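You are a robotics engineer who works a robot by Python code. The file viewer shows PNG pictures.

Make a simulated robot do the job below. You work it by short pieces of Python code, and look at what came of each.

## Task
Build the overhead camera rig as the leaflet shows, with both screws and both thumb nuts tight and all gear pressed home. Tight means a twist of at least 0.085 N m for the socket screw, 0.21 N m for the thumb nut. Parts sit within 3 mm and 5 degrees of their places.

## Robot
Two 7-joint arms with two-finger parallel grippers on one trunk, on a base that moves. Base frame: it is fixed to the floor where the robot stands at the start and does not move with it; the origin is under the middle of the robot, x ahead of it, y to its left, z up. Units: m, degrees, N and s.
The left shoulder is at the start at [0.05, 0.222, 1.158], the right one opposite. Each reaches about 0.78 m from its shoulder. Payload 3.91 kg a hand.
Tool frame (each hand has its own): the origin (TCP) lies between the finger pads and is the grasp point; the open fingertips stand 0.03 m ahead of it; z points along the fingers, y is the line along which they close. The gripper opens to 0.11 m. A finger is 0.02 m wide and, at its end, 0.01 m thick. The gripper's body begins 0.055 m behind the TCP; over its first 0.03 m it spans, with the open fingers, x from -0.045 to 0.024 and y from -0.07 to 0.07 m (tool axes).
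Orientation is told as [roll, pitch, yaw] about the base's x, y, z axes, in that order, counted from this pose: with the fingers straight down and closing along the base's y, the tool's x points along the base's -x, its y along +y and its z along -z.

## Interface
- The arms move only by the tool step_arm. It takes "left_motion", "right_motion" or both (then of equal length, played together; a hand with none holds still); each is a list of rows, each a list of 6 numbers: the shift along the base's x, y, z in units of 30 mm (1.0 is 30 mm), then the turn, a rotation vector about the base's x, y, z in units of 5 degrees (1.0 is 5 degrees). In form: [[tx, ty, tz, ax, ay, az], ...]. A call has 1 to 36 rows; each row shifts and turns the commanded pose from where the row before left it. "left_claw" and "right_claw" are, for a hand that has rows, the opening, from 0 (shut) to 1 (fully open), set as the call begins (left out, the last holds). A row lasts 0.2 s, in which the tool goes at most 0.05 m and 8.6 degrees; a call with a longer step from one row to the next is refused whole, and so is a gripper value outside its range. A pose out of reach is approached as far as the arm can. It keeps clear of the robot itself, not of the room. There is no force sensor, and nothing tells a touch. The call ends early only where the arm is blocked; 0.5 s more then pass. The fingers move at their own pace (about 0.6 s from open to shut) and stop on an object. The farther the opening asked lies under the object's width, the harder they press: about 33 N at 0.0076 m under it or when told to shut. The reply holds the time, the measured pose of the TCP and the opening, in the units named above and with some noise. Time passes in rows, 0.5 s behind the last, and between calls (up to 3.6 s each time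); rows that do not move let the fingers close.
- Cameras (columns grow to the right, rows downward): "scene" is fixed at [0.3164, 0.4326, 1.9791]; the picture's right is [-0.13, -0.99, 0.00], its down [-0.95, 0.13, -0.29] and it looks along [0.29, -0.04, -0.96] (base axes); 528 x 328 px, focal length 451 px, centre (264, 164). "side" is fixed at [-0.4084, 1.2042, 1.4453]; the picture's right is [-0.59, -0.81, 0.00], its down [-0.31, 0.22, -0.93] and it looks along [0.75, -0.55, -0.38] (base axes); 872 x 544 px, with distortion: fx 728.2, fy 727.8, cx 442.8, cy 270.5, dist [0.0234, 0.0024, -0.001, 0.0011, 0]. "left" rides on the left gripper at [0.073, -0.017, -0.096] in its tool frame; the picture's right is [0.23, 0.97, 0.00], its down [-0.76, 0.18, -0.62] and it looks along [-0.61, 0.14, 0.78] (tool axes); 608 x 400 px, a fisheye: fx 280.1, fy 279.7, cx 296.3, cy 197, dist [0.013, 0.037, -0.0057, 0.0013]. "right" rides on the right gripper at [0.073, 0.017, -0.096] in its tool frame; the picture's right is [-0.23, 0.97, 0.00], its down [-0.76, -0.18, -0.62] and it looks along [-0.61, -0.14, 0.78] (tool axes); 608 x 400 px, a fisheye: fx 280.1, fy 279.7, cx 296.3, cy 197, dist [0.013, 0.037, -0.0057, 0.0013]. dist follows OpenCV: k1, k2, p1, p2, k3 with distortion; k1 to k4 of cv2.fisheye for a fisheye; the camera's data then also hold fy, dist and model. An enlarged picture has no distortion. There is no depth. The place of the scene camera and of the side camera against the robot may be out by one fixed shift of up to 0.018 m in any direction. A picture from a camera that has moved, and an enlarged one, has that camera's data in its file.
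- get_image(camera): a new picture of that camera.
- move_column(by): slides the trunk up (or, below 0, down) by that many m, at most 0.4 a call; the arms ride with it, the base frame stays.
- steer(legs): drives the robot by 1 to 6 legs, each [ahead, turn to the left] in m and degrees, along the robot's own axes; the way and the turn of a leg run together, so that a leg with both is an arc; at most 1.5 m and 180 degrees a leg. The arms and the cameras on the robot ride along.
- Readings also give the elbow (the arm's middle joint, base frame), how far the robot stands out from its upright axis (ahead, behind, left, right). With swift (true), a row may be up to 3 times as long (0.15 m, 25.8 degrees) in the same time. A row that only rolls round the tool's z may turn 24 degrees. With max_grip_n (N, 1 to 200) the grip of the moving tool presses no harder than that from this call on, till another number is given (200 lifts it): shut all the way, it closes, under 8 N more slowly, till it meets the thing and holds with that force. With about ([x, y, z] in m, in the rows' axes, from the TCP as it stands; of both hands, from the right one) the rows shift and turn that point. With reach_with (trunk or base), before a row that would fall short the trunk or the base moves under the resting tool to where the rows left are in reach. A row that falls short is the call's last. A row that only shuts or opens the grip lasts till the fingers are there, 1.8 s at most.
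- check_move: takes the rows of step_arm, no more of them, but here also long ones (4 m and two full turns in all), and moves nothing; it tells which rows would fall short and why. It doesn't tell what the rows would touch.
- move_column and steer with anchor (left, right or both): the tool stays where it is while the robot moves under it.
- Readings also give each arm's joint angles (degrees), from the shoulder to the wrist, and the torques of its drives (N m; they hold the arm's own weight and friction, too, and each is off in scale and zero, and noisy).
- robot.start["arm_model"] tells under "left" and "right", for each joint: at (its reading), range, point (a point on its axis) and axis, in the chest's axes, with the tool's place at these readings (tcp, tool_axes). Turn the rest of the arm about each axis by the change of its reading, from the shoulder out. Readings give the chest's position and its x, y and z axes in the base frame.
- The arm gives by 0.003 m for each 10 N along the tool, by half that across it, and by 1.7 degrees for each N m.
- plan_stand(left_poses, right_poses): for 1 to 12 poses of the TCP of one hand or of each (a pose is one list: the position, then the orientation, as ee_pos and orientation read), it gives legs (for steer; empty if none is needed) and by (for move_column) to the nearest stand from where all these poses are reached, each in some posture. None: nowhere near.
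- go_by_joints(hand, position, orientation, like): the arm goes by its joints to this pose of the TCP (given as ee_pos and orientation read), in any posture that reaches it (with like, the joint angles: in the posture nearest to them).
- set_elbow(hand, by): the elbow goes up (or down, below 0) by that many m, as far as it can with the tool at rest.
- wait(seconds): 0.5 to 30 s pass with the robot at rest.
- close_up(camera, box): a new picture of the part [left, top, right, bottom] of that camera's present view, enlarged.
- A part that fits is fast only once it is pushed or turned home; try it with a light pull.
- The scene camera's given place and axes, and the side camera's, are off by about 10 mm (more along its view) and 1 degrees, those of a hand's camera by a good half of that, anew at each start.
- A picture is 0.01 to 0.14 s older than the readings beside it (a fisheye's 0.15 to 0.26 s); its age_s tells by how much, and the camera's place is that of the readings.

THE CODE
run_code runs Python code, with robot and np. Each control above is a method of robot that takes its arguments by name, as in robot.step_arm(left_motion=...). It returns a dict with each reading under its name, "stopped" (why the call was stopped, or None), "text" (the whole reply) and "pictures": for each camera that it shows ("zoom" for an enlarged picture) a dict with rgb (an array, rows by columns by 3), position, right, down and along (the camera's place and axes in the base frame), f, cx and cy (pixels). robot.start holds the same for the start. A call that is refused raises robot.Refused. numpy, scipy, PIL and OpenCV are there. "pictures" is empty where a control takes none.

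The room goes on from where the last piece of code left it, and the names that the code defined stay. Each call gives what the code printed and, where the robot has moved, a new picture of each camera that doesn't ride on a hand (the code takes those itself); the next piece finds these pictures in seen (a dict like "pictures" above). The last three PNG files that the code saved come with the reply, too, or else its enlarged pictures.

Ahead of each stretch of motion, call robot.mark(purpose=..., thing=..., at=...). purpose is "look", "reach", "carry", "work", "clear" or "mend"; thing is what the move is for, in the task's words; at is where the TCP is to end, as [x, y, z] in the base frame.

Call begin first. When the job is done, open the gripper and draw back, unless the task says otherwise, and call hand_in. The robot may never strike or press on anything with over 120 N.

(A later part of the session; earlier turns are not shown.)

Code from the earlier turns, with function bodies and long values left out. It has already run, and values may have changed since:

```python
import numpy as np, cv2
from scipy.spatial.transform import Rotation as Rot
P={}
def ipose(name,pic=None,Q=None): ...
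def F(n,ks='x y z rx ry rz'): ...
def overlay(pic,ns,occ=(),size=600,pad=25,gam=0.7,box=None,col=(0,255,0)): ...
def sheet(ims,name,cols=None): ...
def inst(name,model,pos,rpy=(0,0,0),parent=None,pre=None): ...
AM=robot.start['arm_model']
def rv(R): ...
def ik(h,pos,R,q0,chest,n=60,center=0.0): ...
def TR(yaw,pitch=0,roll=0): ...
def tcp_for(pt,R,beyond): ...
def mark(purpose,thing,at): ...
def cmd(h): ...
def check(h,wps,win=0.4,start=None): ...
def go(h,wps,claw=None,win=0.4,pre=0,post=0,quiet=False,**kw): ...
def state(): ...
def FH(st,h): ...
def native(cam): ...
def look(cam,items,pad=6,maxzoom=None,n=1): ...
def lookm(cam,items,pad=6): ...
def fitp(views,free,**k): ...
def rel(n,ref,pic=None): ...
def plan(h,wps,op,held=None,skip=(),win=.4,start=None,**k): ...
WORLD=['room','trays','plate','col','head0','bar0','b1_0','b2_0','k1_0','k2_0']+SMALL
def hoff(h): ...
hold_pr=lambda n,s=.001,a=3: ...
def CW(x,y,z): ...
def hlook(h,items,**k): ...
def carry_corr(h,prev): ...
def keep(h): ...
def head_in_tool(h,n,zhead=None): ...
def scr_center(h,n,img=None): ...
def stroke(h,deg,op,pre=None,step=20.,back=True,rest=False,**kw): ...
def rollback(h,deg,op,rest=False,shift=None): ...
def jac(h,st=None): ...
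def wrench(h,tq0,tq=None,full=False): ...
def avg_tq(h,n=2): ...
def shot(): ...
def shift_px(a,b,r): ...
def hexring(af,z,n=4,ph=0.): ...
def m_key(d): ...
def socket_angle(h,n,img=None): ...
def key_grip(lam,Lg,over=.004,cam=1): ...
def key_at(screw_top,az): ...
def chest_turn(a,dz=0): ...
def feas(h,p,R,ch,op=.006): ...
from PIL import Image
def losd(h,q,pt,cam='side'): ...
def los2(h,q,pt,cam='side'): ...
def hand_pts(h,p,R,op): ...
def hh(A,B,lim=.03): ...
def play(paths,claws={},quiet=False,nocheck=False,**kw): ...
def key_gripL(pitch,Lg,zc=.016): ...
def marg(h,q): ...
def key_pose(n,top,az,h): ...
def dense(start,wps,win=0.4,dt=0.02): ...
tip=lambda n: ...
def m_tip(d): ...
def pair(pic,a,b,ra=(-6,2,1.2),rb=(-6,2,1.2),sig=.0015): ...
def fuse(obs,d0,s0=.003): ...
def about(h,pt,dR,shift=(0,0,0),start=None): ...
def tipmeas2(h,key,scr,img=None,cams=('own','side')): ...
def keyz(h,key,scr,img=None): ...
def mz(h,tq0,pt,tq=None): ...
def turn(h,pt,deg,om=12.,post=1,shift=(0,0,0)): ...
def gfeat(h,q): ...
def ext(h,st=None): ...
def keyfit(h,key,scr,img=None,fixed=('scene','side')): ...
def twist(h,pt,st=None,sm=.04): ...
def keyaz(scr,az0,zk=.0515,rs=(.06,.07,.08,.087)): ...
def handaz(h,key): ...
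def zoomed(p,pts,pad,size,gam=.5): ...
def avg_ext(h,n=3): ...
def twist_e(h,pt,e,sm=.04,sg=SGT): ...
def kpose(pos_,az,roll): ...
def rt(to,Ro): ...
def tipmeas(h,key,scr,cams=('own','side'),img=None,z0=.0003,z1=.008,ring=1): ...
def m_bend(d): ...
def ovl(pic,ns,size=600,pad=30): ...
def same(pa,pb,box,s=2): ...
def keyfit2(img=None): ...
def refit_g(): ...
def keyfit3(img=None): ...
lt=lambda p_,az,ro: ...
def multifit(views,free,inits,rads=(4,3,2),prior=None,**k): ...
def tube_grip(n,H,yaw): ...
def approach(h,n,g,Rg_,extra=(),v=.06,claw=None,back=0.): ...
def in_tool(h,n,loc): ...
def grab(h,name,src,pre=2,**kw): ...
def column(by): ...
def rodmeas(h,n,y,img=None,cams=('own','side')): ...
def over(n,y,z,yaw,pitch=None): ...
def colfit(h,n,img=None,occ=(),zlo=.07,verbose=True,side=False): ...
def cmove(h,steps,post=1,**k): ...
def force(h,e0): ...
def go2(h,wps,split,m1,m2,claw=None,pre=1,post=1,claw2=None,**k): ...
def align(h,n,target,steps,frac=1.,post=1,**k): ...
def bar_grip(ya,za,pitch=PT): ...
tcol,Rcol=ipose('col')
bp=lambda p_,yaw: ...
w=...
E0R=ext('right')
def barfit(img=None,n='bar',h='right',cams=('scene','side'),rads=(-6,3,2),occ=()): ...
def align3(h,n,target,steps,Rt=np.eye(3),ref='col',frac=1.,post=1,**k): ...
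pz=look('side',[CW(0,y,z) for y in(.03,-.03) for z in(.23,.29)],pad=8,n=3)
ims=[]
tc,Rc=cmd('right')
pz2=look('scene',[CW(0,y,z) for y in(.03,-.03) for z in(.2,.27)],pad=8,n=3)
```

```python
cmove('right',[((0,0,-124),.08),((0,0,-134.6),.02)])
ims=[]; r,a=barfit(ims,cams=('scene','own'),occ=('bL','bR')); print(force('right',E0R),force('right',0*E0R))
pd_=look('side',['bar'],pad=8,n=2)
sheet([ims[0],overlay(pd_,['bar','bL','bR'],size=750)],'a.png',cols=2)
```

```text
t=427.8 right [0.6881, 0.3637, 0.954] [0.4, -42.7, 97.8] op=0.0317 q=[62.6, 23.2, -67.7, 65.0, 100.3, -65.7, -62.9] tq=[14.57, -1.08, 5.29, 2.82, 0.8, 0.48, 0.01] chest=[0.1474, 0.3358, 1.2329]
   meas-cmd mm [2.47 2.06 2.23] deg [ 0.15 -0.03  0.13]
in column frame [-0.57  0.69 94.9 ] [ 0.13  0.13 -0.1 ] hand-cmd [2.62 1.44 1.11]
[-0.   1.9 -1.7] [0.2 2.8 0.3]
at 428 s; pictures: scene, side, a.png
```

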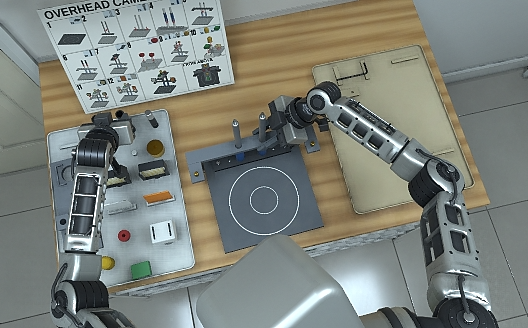

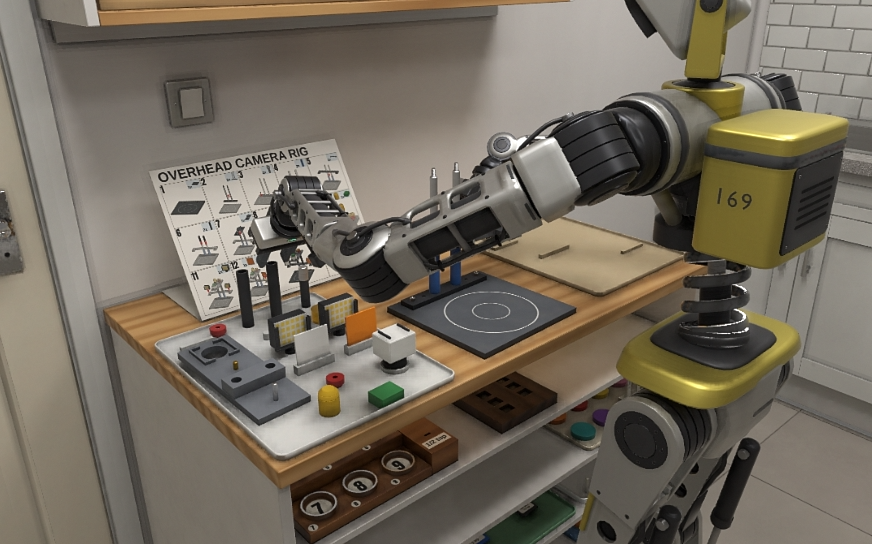

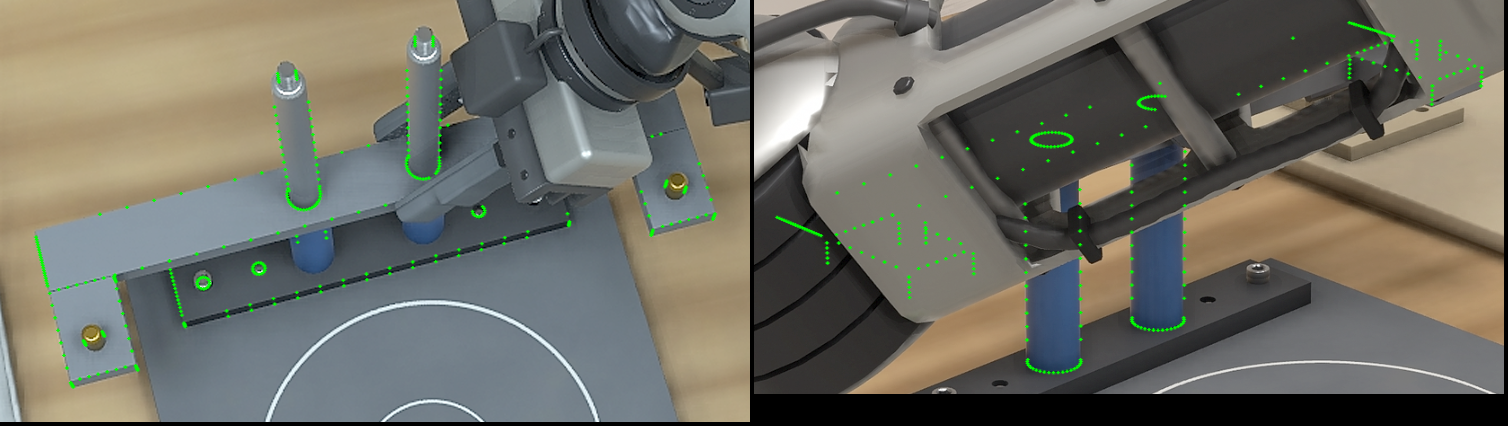

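```python
def best_q(h,p,R,ch,seeds=None):
    best=None; rg=np.array(AM[h]['range'])
    for q0 in seeds or ([55,30,-70,70,50,-70,-90],[55,30,-70,70,50,-70,60],[40,20,-30,90,10,-60,0],[90,50,-70,90,80,-90,-30],[100,30,-80,90,80,-90,90]):
        q,e,er,pts=ik(h,p,R,q0,ch,n=80,center=.15); m=np.minimum(q-rg[:,0],rg[:,1]-q)[:6].min()
        if e<.001 and er<.5 and q[5]<0 and (best is None or m>best[0]): best=(m,q,pts)
    return best
def show_q(nm,h,p,R,ch):
    b=best_q(h,p,R,ch); print('   %-10s'%nm,'---' if b is None else '%3d %s elbow %s'%(b[0],np.round(b[1]).astype(int),np.round(b[2][3],2)))
V=lambda p_,z,yaw,pitch=0:(tcp_for(np.array([p_[0],p_[1],z]),TR(yaw,pitch),.02),TR(yaw,pitch))
for a in(0,-25,-40):
    ch=chest_turn(a); print('turn',a)
    show_q('n1 pick','left',*V(ipose('n1_0')[0],.835,20),ch); show_q('n2 pick','left',*V(ipose('n2_0')[0],.835,0),ch)
    show_q('nutL','left',*V(CW(0,.03,0),1.10,-40),ch); show_q('nutR','left',*V(CW(0,-.03,0),1.10,-40),ch)
    show_q('head pick','left',*V(ipose('head0')[0],.845,98.7),ch); show_q('head hi','left',*V(CW(0,0,0),1.125,-82),ch)
    show_q('mic pick','left',*V(ipose('mic0')[0],.89,0),ch); show_q('mic hi','left',*V(CW(-.056,0,0),1.145,-40),ch)
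    show_q('cw pick','left',*V(ipose('cw0')[0],.835,0),ch); show_q('cw hi','left',*V(CW(.06,0,0),1.11,-82),ch)
    show_q('cam hi','left',*V(CW(-.125,0,0),1.11,8),ch); show_q('batt pick','left',*V(ipose('batt0')[0],.832,8),ch)
    show_q('lightR','left',*V(CW(-.046,-.144,0),1.01,8),ch)
Image.new('RGB',(8,8)).save('a.png')
```

```text
turn 0
   n1 pick    ---
   n2 pick     46 [ 56  65 -82  94  74 -68  24] elbow [0.26 0.84 1.16]
   nutL        15 [ 96   8 -83  59  91 -99   5] elbow [0.46 0.62 1.26]
   nutR        15 [ 95  -4 -82  46  88 -99   4] elbow [0.47 0.55 1.26]
   head pick   42 [ 59  58 -74  61  81 -72  95] elbow [0.3  0.82 1.15]
   head hi     13 [  98    1  -82   51   91 -101  -38] elbow [0.47 0.58 1.28]
   mic pick   ---
   mic hi      13 [ 102    8  -84   71   99 -101   17] elbow [0.46 0.62 1.3 ]
   cw pick    ---
   cw hi      ---
   cam hi      19 [101  14 -87  92 101 -95  80] elbow [0.45 0.65 1.29]
   batt pick   28 [ 49  76 -85 116  65 -64  47] elbow [0.21 0.85 1.17]
   lightR     ---
turn -25
   n1 pick    ---
   n2 pick     36 [ 46 101 -94 108  82 -43  28] elbow [0.33 0.82 1.26]
   nutL        14 [  96   50  -84   93   94 -101   22] elbow [0.53 0.67 1.26]
   nutR        15 [  96   40  -85   85   94 -100   25] elbow [0.55 0.62 1.26]
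   head pick   50 [ 20  97 -68  78 111 -45  91] elbow [0.36 0.81 1.25]
   head hi     12 [  99   44  -84   88   96 -103  -19] elbow [0.54 0.64 1.27]
   mic pick    32 [ 69  47 -74  35  81 -79   5] elbow [0.52 0.66 1.16]
   mic hi      11 [ 103   47  -84  100  102 -103   34] elbow [0.53 0.66 1.28]
   cw pick     46 [ 57  61 -77  63  83 -69  20] elbow [0.48 0.73 1.15]
   cw hi       13 [  96   39  -83   71   91 -102  -31] elbow [0.55 0.62 1.26]
   cam hi      16 [101  49 -85 117 102 -98  95] elbow [0.53 0.67 1.27]
   batt pick   18 [  3 108 -72 126  52 -26  73] elbow [0.36 0.8  1.31]
   lightR      23 [ 86  21 -86  77  86 -92  83] elbow [0.56 0.52 1.21]
turn -40
   n1 pick    ---
   n2 pick     34 [ 12 113 -92 109 109 -11  13] elbow [0.45 0.74 1.33]
   nutL        11 [  91   75  -76  107   95 -104   26] elbow [0.55 0.68 1.24]
   nutR        12 [  94   65  -81  101   94 -102   31] elbow [0.58 0.63 1.25]
   head pick   27 [  45  109 -113   78  136  -34   72] elbow [0.42 0.77 1.28]
   head hi      8 [  96   69  -78  103   96 -107  -13] elbow [0.56 0.65 1.25]
   mic pick    43 [ 59  76 -78  56  94 -71  11] elbow [0.53 0.69 1.19]
   mic hi       6 [ 100   70  -77  114  103 -109   40] elbow [0.56 0.66 1.26]
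   cw pick     59 [ 50  85 -85  75  97 -56  21] elbow [0.5  0.72 1.21]
   cw hi       10 [  95   65  -80   88   92 -104  -25] elbow [0.57 0.63 1.25]
   cam hi      11 [  96   72  -77  130  104 -103  101] elbow [0.56 0.66 1.25]
   batt pick   18 [  25  115 -113  125   17  -13  105] elbow [0.42 0.75 1.33]
   lightR      23 [ 84  45 -85  96  86 -92  92] elbow [0.61 0.54 1.21]
at 428 s; pictures: a.png
```

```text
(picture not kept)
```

```python
inst('barP','bar',(0,0,.095),parent='col'); WORLD.append('barP')
tc,Rc=cmd('right'); OBS=(np.array([.56,.15,1.16]),TR(110,45))
w=[(tc+Rcol@[0,-.022,.03],Rc,.08),(tc+Rcol@[-.02,-.08,.10],Rc,.2),OBS+(.22,40)]
plan('right',w,.046,start=(tc+hoff('right'),Rc))
mark('clear','light bar',OBS[0]); go('right',w,claw=.046,pre=1,post=1)
S=state(); ps=look('scene',['barP'],pad=8,n=2); pr_=hlook('right',['barP',CW(0,0,.27)],pad=10,n=2)
fitp([(pr_,['col'])],FH(S,'right'),rads=(-6,3,2),occ=('barP','bL','bR'),verbose=False)
fitp([(ps,['barP']),(pr_,['barP'])],F('barP'),rads=(8,5,3,2),occ=('col',),prior=hold_pr('barP',.002,4))
sheet([overlay(ps,['barP'],size=700),overlay(pr_,['barP','col','bL','bR'],size=700),native('right')['rgb']],'a.png')
```

```text
12 rows; ik err 0.0000; q min [ 63.  23. -68.  65. 100. -92. -63.] max [ 69.  66. -51. 102. 127. -66. -58.] end [ 69.  66. -51. 102. 127. -92. -63.] elbow [ 0.382 -0.129  1.196]
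   near: finger-barP 5.3@1, box-col 7.1@0, finger-bR 11.3@0, finger-col 12.4@2, cam-barP 21.0@0, body-col 22.5@0
t=431.7 right [0.564, 0.1512, 1.1618] [-0.1, -45.0, 110.2] op=0.0457 q=[67.9, 65.0, -49.4, 101.1, 126.7, -93.2, -62.2] tq=[8.9, 2.84, 5.42, 0.07, 0.63, 0.21, -0.05] chest=[0.1475, 0.3361, 1.2326]
   meas-cmd mm [4.  1.2 1.8] deg [ 0.02 -0.07  0.13]
barP.x=-0.60(0.08) barP.y=0.65(0.06) barP.z=94.92(0.10) barP.rx=-0.04(0.04) barP.ry=-0.25(0.18) barP.rz=-0.12(0.03)
   scene/barP n=219/222 mad=0.18 right/barP n=200/205 mad=0.17
at 432 s; pictures: scene, side, a.png
```

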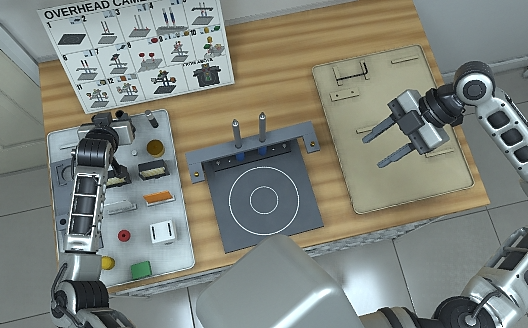

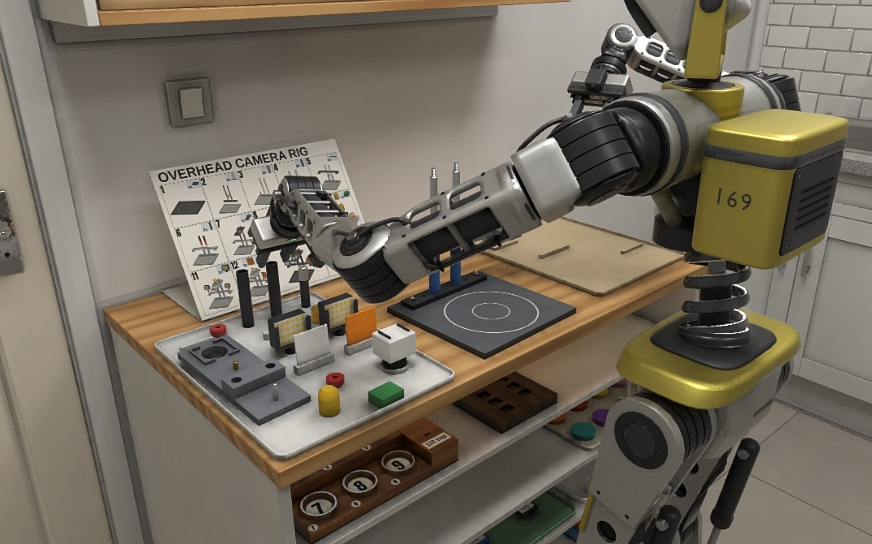

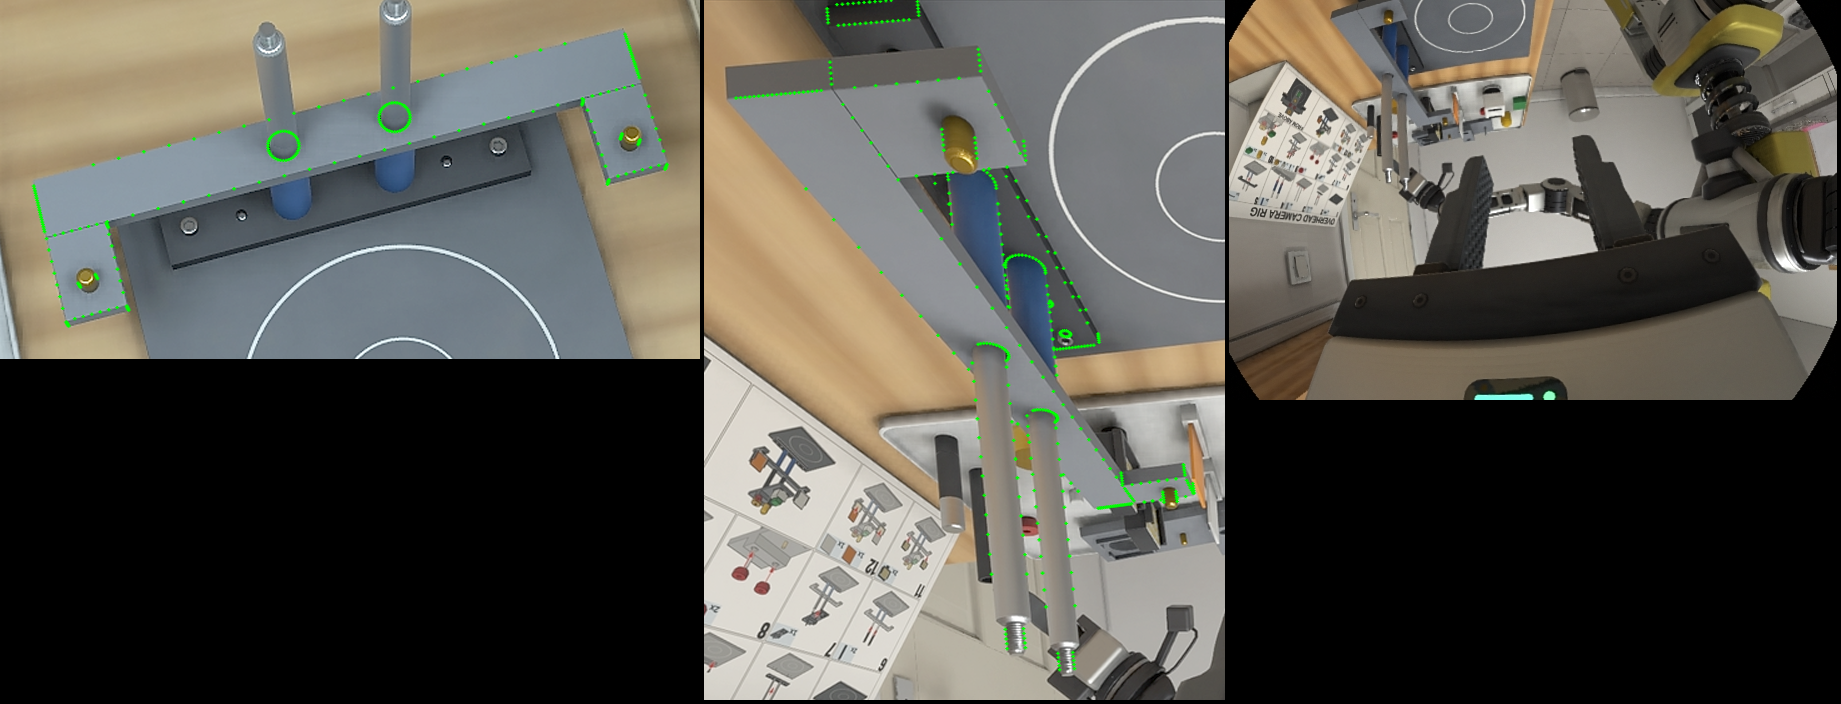

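```python
TRAY=[n for n in WORLD if n.endswith('0') and n!='key0']
pd_=lookm('side',TRAY); g,Rgp=tube_grip('k2_0',.110,0)
w,im=approach('left','k2_0',g,Rgp,extra=('k1_0',)); print((w[0]-cmd('left')[0])*1000)
sheet([overlay(pd_,TRAY,size=1100),im],'a.png')
```

```text
hand-cmd [-2.    3.89  0.56]
[ 23.8274  -3.8877 -31.9602]
at 432 s; pictures: a.png
```

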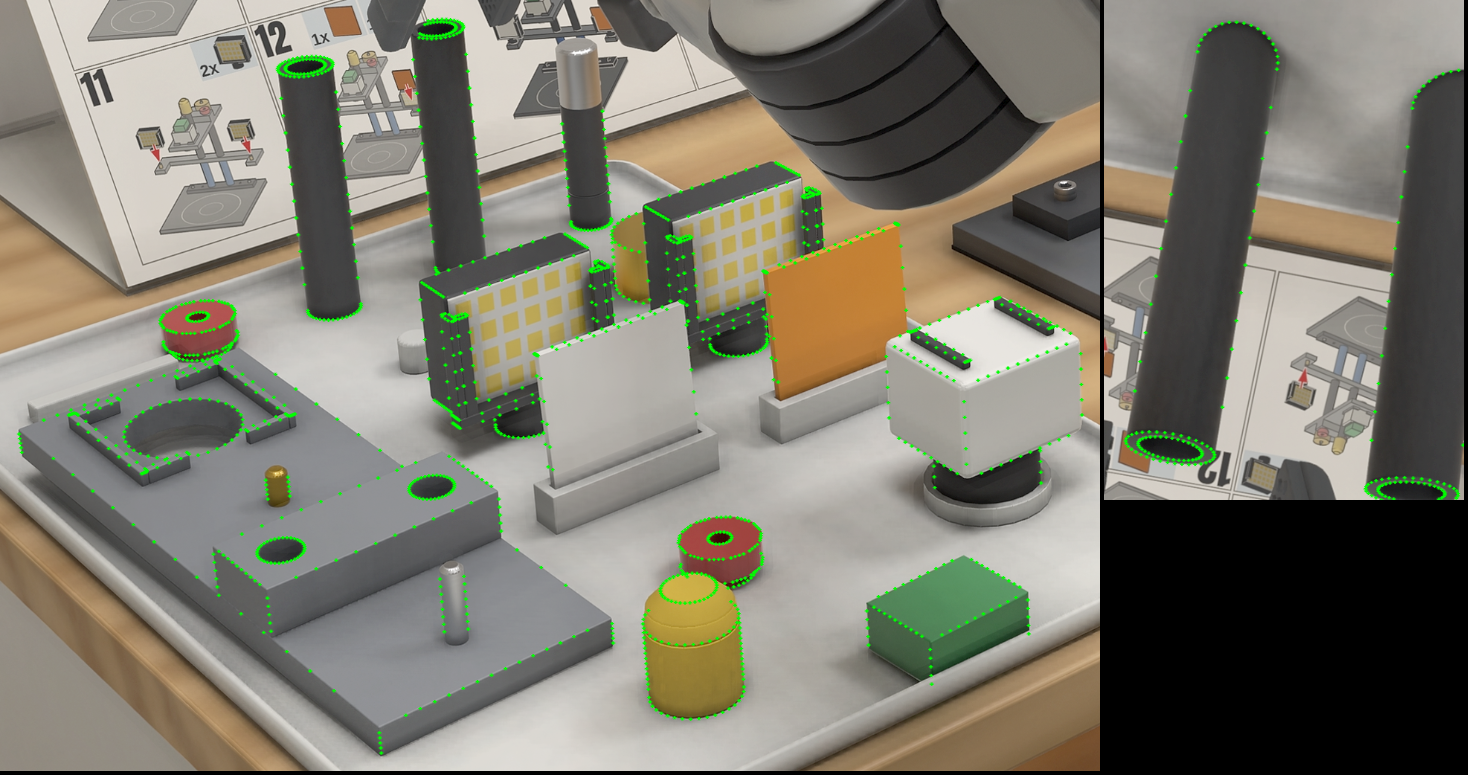

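```python
mark('reach','black tube',g); go('left',[(w[0]-Rgp[:,2]*.018,w[1],.08),w],post=1)
w2,im2=approach('left','k2_0',g,Rgp,extra=('k1_0',)); e=in_tool('left','k2_0',[0,0,.0975]); print('grip point in tool',np.round(e,2))
assert abs(e[1])<1.8 and abs(e[2]-18)<2.5
grab('left','k2','k2_0'); P['k2.y']-=e[1]*1e-3
tc,Rc=cmd('left'); d0=np.array([-.0005,.002,.002]); th,Rh=over('k2',-.03,.270,2)
w=[(tc+[0,0,.035],Rc,.12),(tc+[-.01,-.015,.12],Rc,.22),(th+[-.005,.14,.016],Rh,.24),(th+[0,.012,.018]-d0,Rh,.2),(th-d0,Rh,.05)]
plan('left',w,.0208,held='k2'); check('left',w); sheet([im2],'a.png')
```

```text
t=433.2 left [0.7906, 0.7154, 0.9338] [-0.3, -42.9, 0.2] op=0.0356 q=[53.1, 31.4, -45.6, 56.0, 46.9, -46.9, 8.0] tq=[14.94, 2.08, 3.79, 3.73, 0.06, 0.69, -0.08] chest=[0.1476, 0.3361, 1.2326]
   meas-cmd mm [0.78 2.03 1.18] deg [-0.35 -0.04 -0.02]
hand-cmd [-0.78  3.32  0.22]
grip point in tool [ 0.64  0.61 16.92]
opening 0.0208
17 rows; ik err 0.0000; q min [  53.    3.  -56.   57.   36. -107.    9.] max [ 82.  37. -44. 102.  46. -48.  58.] end [  80.    3.  -56.   91.   36. -106.   58.] elbow [0.466 0.596 1.194]
   near: held-trays 6.1@0, held-col 7.8@16, held-room 11.9@0
17 rows; every row is in reach
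    0 [ 53.  32. -46.  57.  46. -48.   9.] err 0.0000 elbow [0.373 0.73  1.088]
    3 [ 59.  36. -44.  70.  46. -61.  15.] err 0.0000 elbow [0.373 0.749 1.115]
    6 [ 64.  36. -45.  91.  43. -82.  31.] err 0.0000 elbow [0.383 0.75  1.136]
    9 [  75.   26.  -46.  102.   44. -102.   46.] err 0.0000 elbow [0.425 0.71  1.173]
    12 [  81.    9.  -52.   95.   39. -107.   55.] err 0.0000 elbow [0.461 0.627 1.198]
    15 [  81.    3.  -56.   91.   36. -106.   58.] err 0.0000 elbow [0.466 0.596 1.195]
    16 [  80.    3.  -56.   91.   36. -106.   58.] err 0.0000 elbow [0.466 0.596 1.194]
at 434 s; pictures: scene, side, a.png
```

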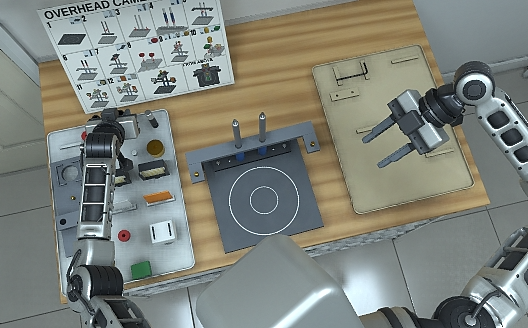

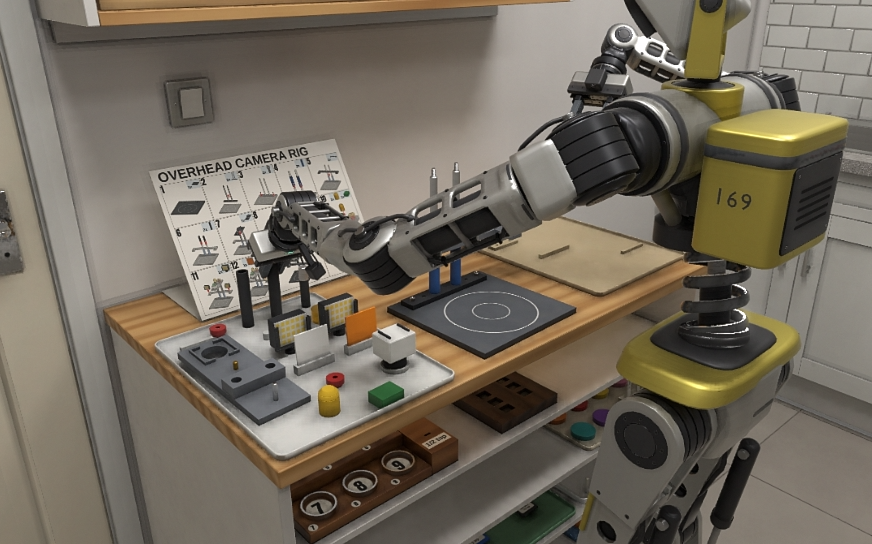

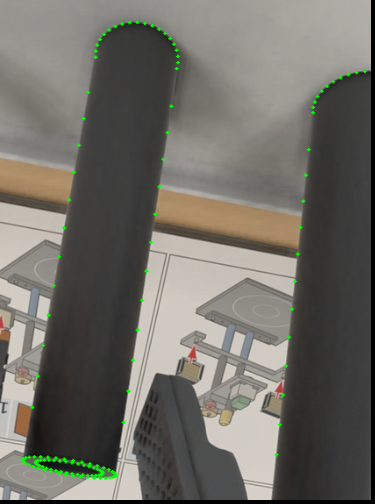

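```python
mark('carry','black tube',over('k2',-.03,.107,2)[0]); go('left',w,post=2)
def colfit2(n,img=None,occ=('barP','bL','bR'),first=False):
    """held part n of the left hand against the column, from both hand cameras"""
    S=state(); h='left'; z=rel(n,'col')[0][2]*1e-3; pts=[CW(0,y,zz) for y in(.03,-.03) for zz in(max(z-.07,.1),min(z+.05,.264))]
    p=hlook(h,[n]+pts,pad=16,n=2); pr_=hlook('right',[n]+pts,pad=8,n=2)
    if first: fitp([(p,[n])],F(n,'x y z rx ry'),rads=(-6,3,2),prior=hold_pr(n,.001,2),verbose=False)
    fitp([(p,['col'])],FH(S,h),rads=(-7,3,2),occ=(n,)+tuple(occ),prior={k:(P[k],.0012) for k in FH(S,h)[:3]},verbose=False)
    fitp([(pr_,['col','barP'])],FH(S,'right'),rads=(-6,3,2),occ=(n,)+tuple(occ),verbose=False)
    pr=hold_pr(n,.0003,.7); pr.update({k:(P[k],.0012) for k in FH(S,h)[:3]})
    fitp([(p,['col',n]),(pr_,['col',n])],FH(S,h)+FH(S,'right')+F(n,'x y z rx ry'),rads=(3,2,1.5),occ=occ,prior=pr,verbose=False)
    r,a=rel(n,'col'); tilt=np.degrees((ipose('col')[1].T@ipose(n)[1][:,2])[:2])
    print('in column frame',np.round(r,2),'tilt',np.round(tilt,2),'hand-cmd',np.round(hoff(h)*1000,2))
    if img is not None: img+=[overlay(p,[n,'col'],size=600,occ=occ),overlay(pr_,[n,'col'],size=600,occ=occ)]
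    return r
ims=[]; r=colfit2('k2',ims,first=True); E0=ext('left'); sheet(ims,'a.png')
```

```text
t=437.9 left [0.6758, 0.3689, 1.2108] [-0.5, -42.9, 2.0] op=0.0207 q=[82.4, 4.4, -58.4, 91.0, 38.7, -104.2, 60.2] tq=[14.16, -0.6, 5.19, 1.24, -0.46, 0.36, -0.08] chest=[0.1487, 0.3356, 1.2334]
   meas-cmd mm [-1.15 -0.6   1.9 ] deg [-0.18  0.01 -0.34]
in column frame [ -1.34 -31.97 270.58] tilt [ 0.06 -0.03] hand-cmd [-0.84 -0.16  2.26]
at 438 s; pictures: scene, side, a.png
```

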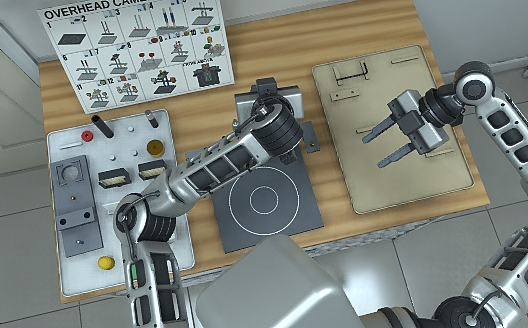

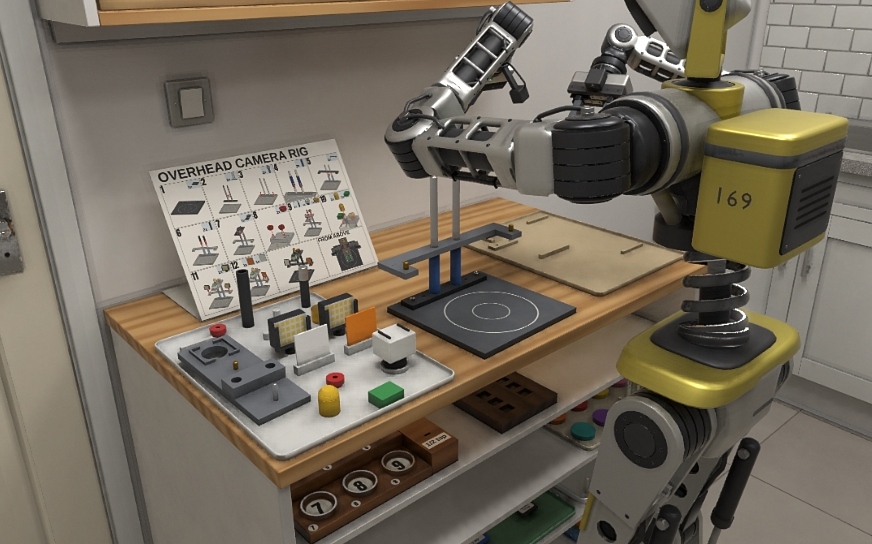

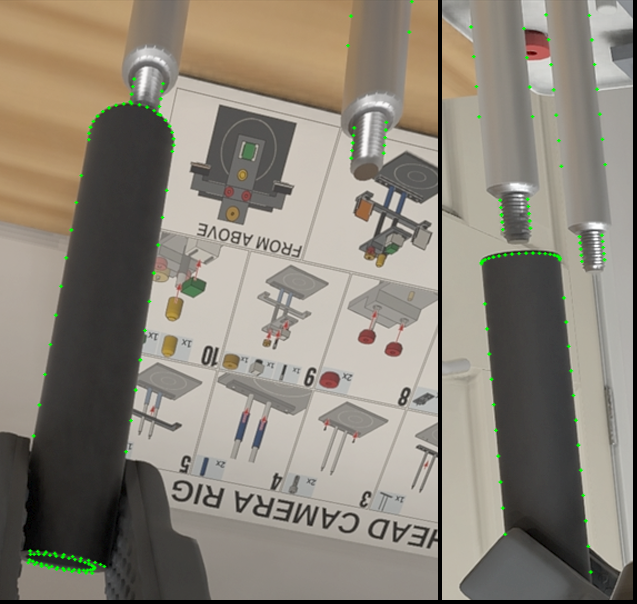

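```python
align('left','k2',(-.2,-30.4),[(267,.02),(252,.04),(238,.015)],frac=.5)
ims=[]; r=colfit2('k2',ims); f=force('left',E0); print(f)
assert abs(r[2]-238)<2.5 and np.abs(f).max()<5
tc,Rc=cmd('left'); plan('left',[(tc+[0,0,-.131],Rc,.1)],.0208); sheet(ims,'a.png')
```

```text
t=440.2 left [0.678, 0.3717, 1.178] [-0.7, -42.8, 2.2] op=0.0207 q=[79.0, 6.5, -61.2, 93.5, 37.1, -101.4, 62.1] tq=[13.77, -1.27, 4.96, 1.49, -0.48, 0.15, -0.07] chest=[0.1488, 0.3355, 1.2337]
   meas-cmd mm [0.21 0.47 1.69] deg [-0.32  0.14 -0.28]
in column frame [ -0.24 -29.53 237.94] tilt [0.03 0.08] hand-cmd [-0.82  0.93  2.18]
[-0.6  0.7 -0.5]
9 rows; ik err 0.0000; q min [  66.    7.  -71.   94.   26. -101.   63.] max [ 78.  10. -62.  96.  36. -90.  68.] end [ 66.  10. -71.  95.  26. -90.  68.] elbow [0.44  0.626 1.118]
   near: finger-col 2.6@4, body-col 20.4@8, box-col 24.5@8
at 440 s; pictures: scene, side, a.png
```

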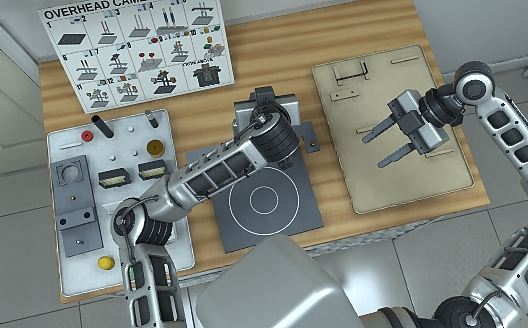

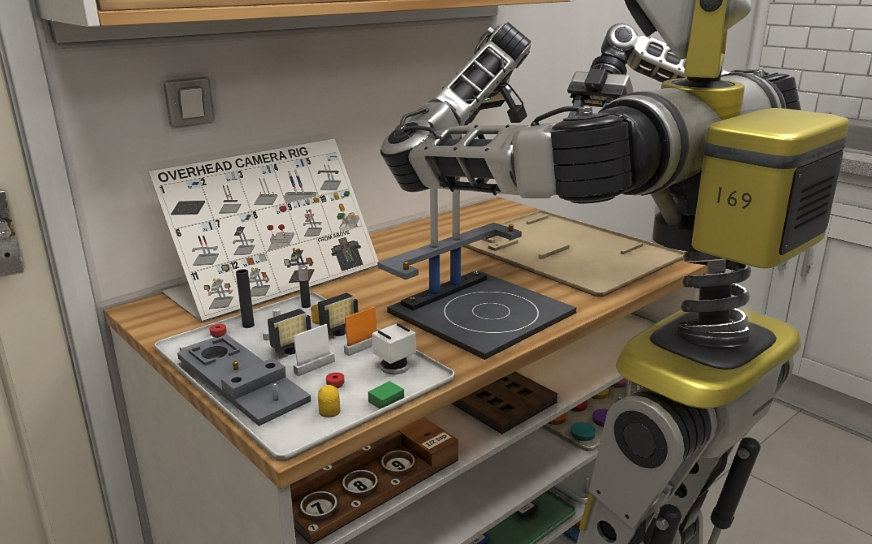

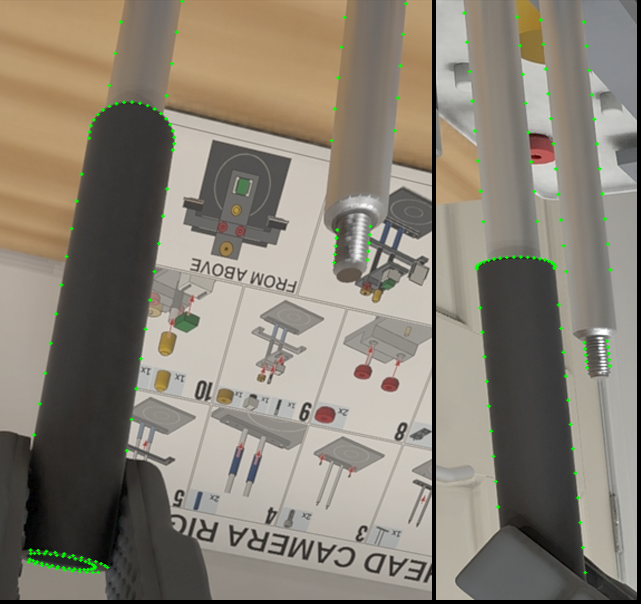

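```python
cmove('left',[((0,-.3,-15),.05),((0,-.3,-123),.12),((0,-.3,-131.6),.02)])
ims=[]; r=colfit2('k2',ims); print(force('left',E0))
inst('kR','black',(0,-.03,.107),parent='col'); WORLD.append('kR')
g,Rgp=tube_grip('k1_0',.110,0); pre=g-Rgp[:,2]*.032+[0,0,.008]
tc,Rc=cmd('left'); bk=-np.array([np.cos(np.radians(2)),np.sin(np.radians(2)),0]); d0=np.array([-.001,.003,.001])
wB=[(tc+bk*.04+[0,0,.015],Rc,.1),(np.array([.635,.50,1.06]),Rc,.24),(pre+[-.025,-.04,.035]-d0,Rgp,.24),(pre-d0,Rgp,.1)]
plan('left',wB+[(g,Rgp,.1)],.036); sheet(ims,'a.png')
```

```text
t=442.7 left [0.6768, 0.3723, 1.0488] [-0.7, -43.1, 2.3] op=0.0207 q=[65.9, 10.1, -70.6, 95.0, 26.2, -89.8, 67.2] tq=[10.48, -0.79, 3.5, 1.29, 0.04, -0.1, -0.06] chest=[0.1473, 0.3364, 1.2313]
   meas-cmd mm [-1.02  1.39  4.09] deg [-0.3  -0.16 -0.18]
in column frame [  0.04 -30.2  106.41] tilt [-0.02  0.2 ] hand-cmd [-0.96  0.69  2.3 ]
[ 0.9  1.  -6.2]
18 rows; ik err 0.0000; q min [ 58.  10. -71.  49.  26. -96.  -1.] max [ 66.  51. -60. 115.  66. -40.  70.] end [ 60.  38. -60.  49.  66. -40.  -1.] elbow [0.368 0.757 1.118]
   near: finger-k1_0 5.6@15, finger-kR 6.5@0, finger-col 6.9@4
at 443 s; pictures: scene, side, a.png
```

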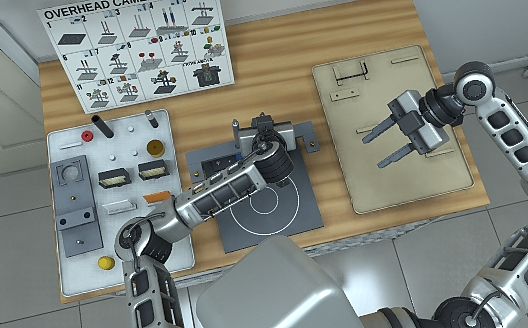

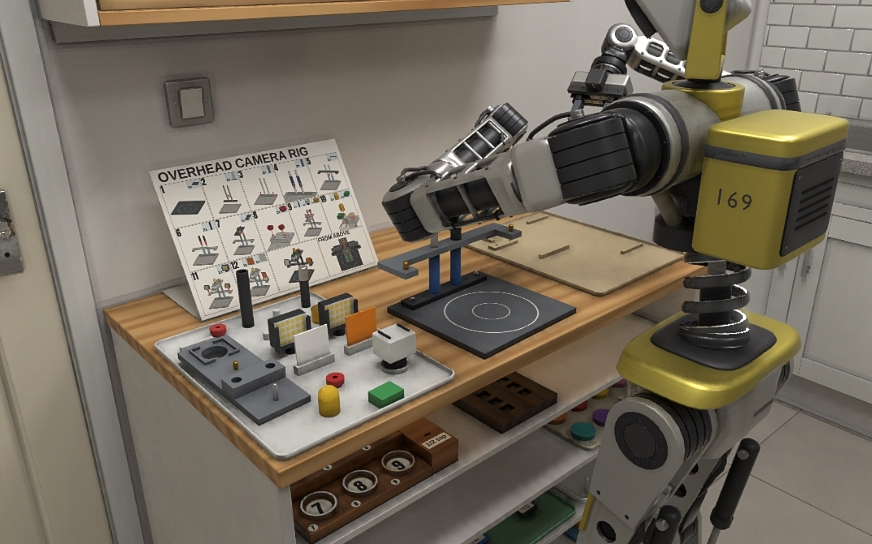

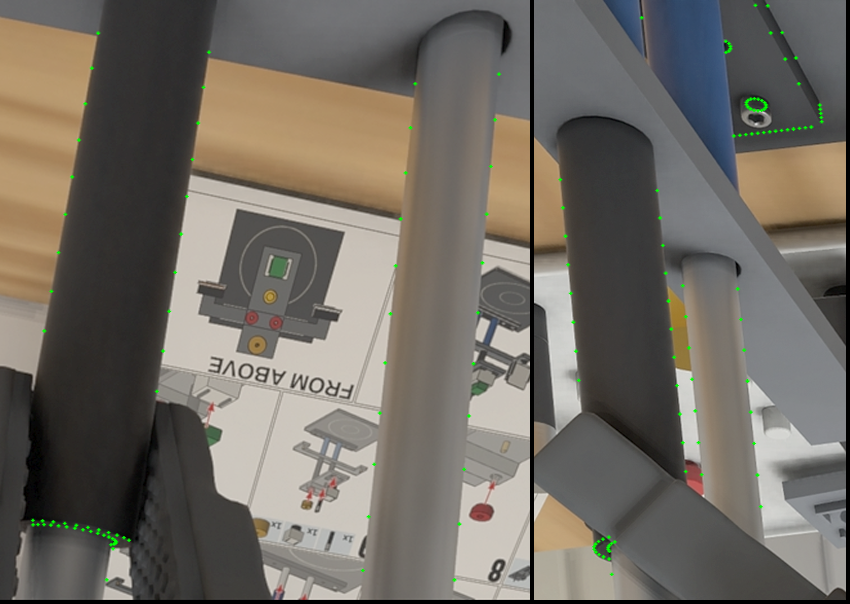

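```python
mark('clear','black tube',wB[0][0]); go('left',wB[:1],claw=.036,pre=1,quiet=True)
mark('reach','black tube',g); go('left',wB[1:],post=2)
w,im=approach('left','k1_0',g,Rgp)
go('left',[(w[0]-Rgp[:,2]*.018,w[1],.08),w],post=1)
w2,im2=approach('left','k1_0',g,Rgp); e=in_tool('left','k1_0',[0,0,.0975]); print('grip point in tool',np.round(e,2))
sheet([im,im2],'a.png')
assert abs(e[1])<1.8 and abs(e[2]-18)<2.5
grab('left','k1','k1_0'); P['k1.y']-=e[1]*1e-3
tc,Rc=cmd('left'); d0=np.array([-.001,.0015,.002]); th,Rh=over('k1',.03,.270,-12)
w=[(tc+[0,0,.035],Rc,.12),(tc+[-.01,-.015,.12],Rc,.22),(th+[0,.11,.008],Rh,.24),(th+[0,.012,.012]-d0,Rh,.2),(th-d0,Rh,.05)]
plan('left',w,.0208,held='k1')
```

```text
t=447.8 left [0.7613, 0.776, 0.9665] [-0.2, -42.8, 0.1] op=0.0355 q=[59.0, 45.1, -58.3, 62.2, 62.6, -44.7, 7.1] tq=[14.18, 3.05, 4.8, 2.49, -0.06, 0.61, -0.03] chest=[0.1478, 0.3365, 1.2308]
   meas-cmd mm [0.28 1.98 2.96] deg [-0.15  0.2  -0.04]
hand-cmd [-0.2   1.68  1.25]
t=449.1 left [0.7823, 0.7759, 0.9329] [-0.2, -42.8, 0.2] op=0.0355 q=[59.3, 37.9, -57.9, 49.1, 65.2, -40.3, -1.0] tq=[14.82, 2.75, 3.98, 2.72, -0.02, 0.66, -0.01] chest=[0.1485, 0.3357, 1.2312]
   meas-cmd mm [0.26 0.56 1.01] deg [-0.31  0.27  0.03]
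hand-cmd [-1.71  1.54  1.32]
grip point in tool [-1.11  0.16 19.08]
opening 0.0207
16 rows; ik err 0.0000; q min [ 59.  24. -62.  50.  56. -91.   0.] max [ 86.  49. -56. 105.  64. -41.  50.] end [ 86.  24. -62. 102.  56. -91.  50.] elbow [0.438 0.697 1.22 ]
   near: held-trays 5.0@0, held-col 8.0@15, held-room 10.8@0
at 450 s; pictures: scene, side, a.png
```

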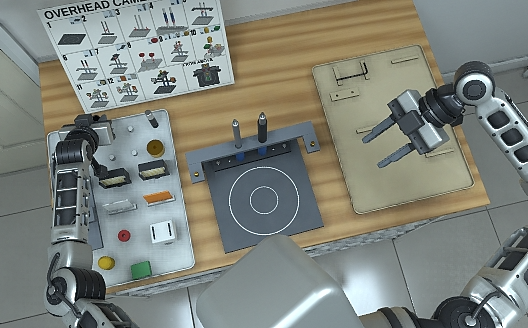

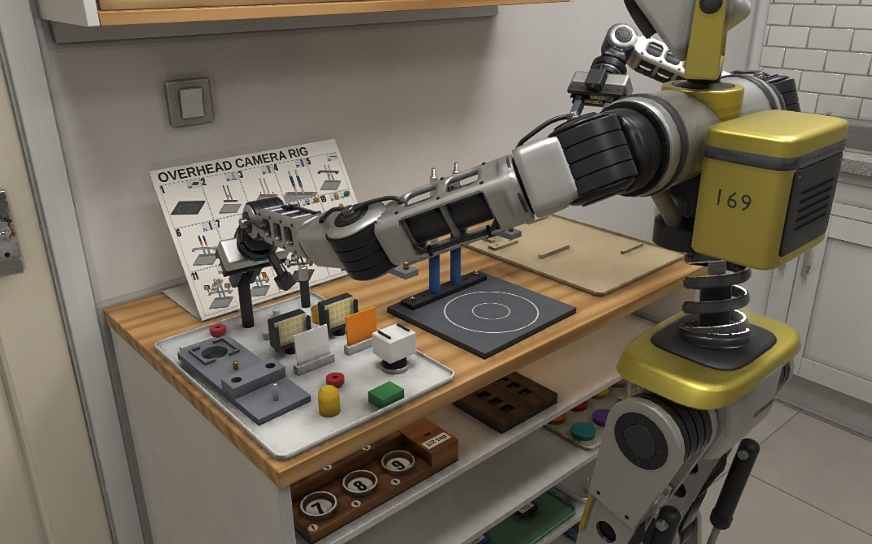

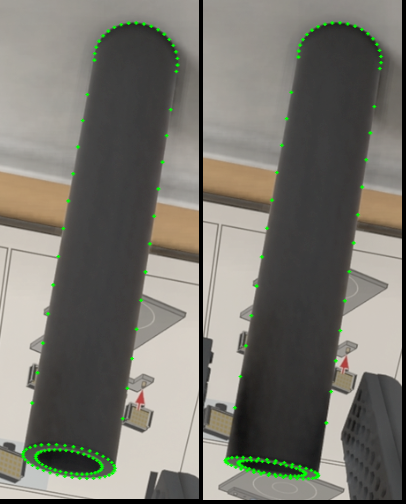

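```python
mark('carry','black tube',over('k1',.03,.107,-12)[0]); go('left',w,post=2)
OCC=('barP','bL','bR','kR')
ims=[]; r=colfit2('k1',ims,occ=OCC,first=True); E0=ext('left'); sheet(ims,'a.png')
```

```text
t=453.7 left [0.6658, 0.4331, 1.2106] [-0.1, -43.2, -12.0] op=0.0207 q=[86.9, 24.6, -63.3, 102.3, 57.0, -89.7, 50.8] tq=[13.32, -1.37, 5.35, -0.02, -0.52, 0.39, 0.0] chest=[0.1487, 0.336, 1.2306]
   meas-cmd mm [-0.57  0.48  1.3 ] deg [ 0.03 -0.36 -0.07]
in column frame [ -0.93  30.55 269.87] tilt [-0.03  0.2 ] hand-cmd [-0.78  1.86  1.13]
at 454 s; pictures: scene, side, a.png
```

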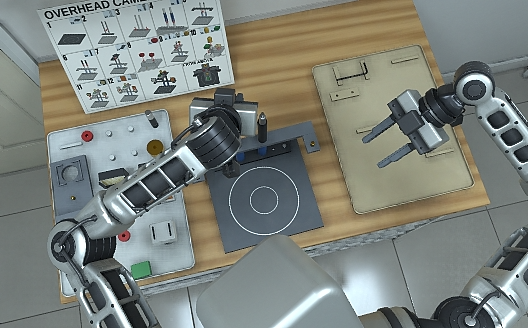

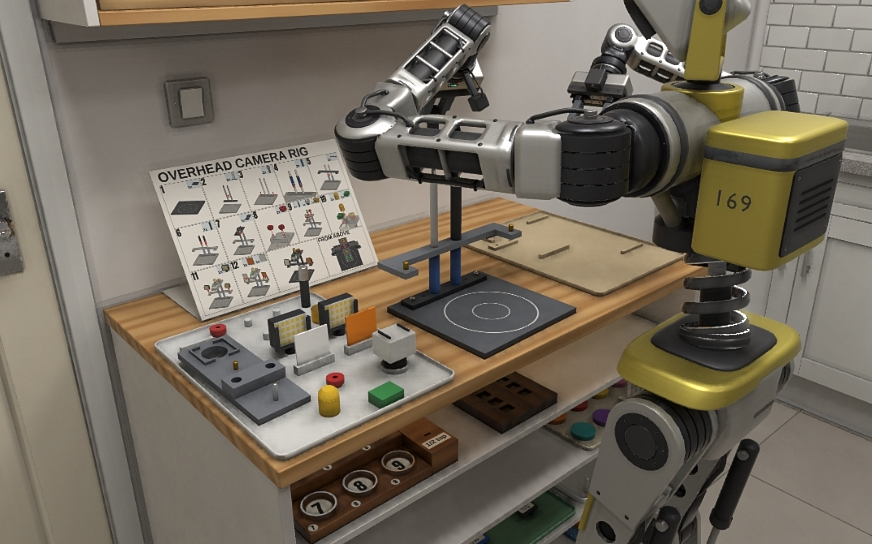

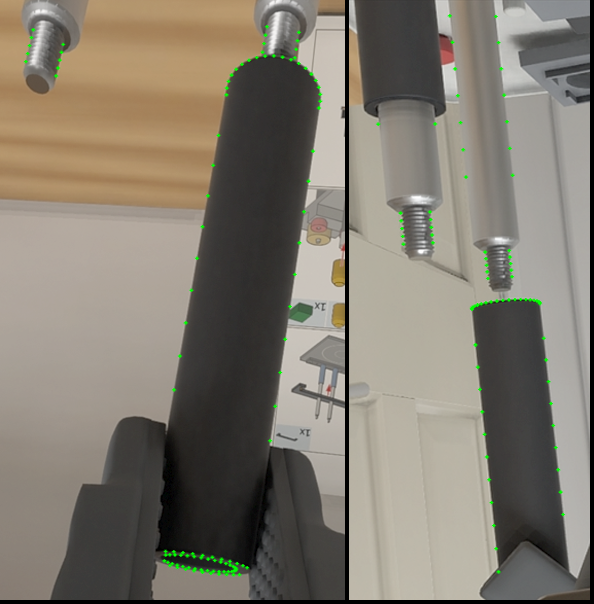

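```python
align('left','k1',(-.2,30.1),[(267,.02),(252,.04),(238,.015)],frac=.5)
ims=[]; r=colfit2('k1',ims,occ=OCC); f=force('left',E0); print(f)
assert abs(r[2]-238)<2.5 and np.abs(f).max()<4
dz=107-r[2]+.2
cmove('left',[((0,0,-15),.05),((0,0,dz+8),.12),((0,0,dz),.02)])
r=colfit2('k1',ims,occ=OCC); print(force('left',E0)); sheet(ims,'a.png')
```

```text
t=456.1 left [0.6678, 0.4341, 1.1796] [-0.2, -42.9, -12.0] op=0.0207 q=[83.3, 25.5, -64.9, 104.1, 54.0, -87.4, 51.9] tq=[13.79, -1.13, 5.73, 0.27, -0.23, 0.2, -0.08] chest=[0.1488, 0.3359, 1.2306]
   meas-cmd mm [0.59 2.01 2.16] deg [-0.08 -0.08 -0.14]
in column frame [ -0.52  30.47 239.07] tilt [-0.21  0.23] hand-cmd [-0.79  2.31  2.02]
[-2.3  0.8  0.6]
t=458.6 left [0.6671, 0.4313, 1.0493] [-0.4, -43.0, -12.0] op=0.0207 q=[69.1, 28.4, -73.4, 106.3, 38.9, -75.4, 56.2] tq=[11.61, 0.57, 4.78, 1.4, -0.18, -0.17, -0.02] chest=[0.1489, 0.3357, 1.2304]
   meas-cmd mm [-0.11 -0.76  3.74] deg [-0.24 -0.15 -0.27]
in column frame [ -0.7   30.21 107.7 ] tilt [0.06 0.23] hand-cmd [-1.17  2.22  2.7 ]
[-2.2  2.5 -1.4]
at 459 s; pictures: scene, side, a.png
```

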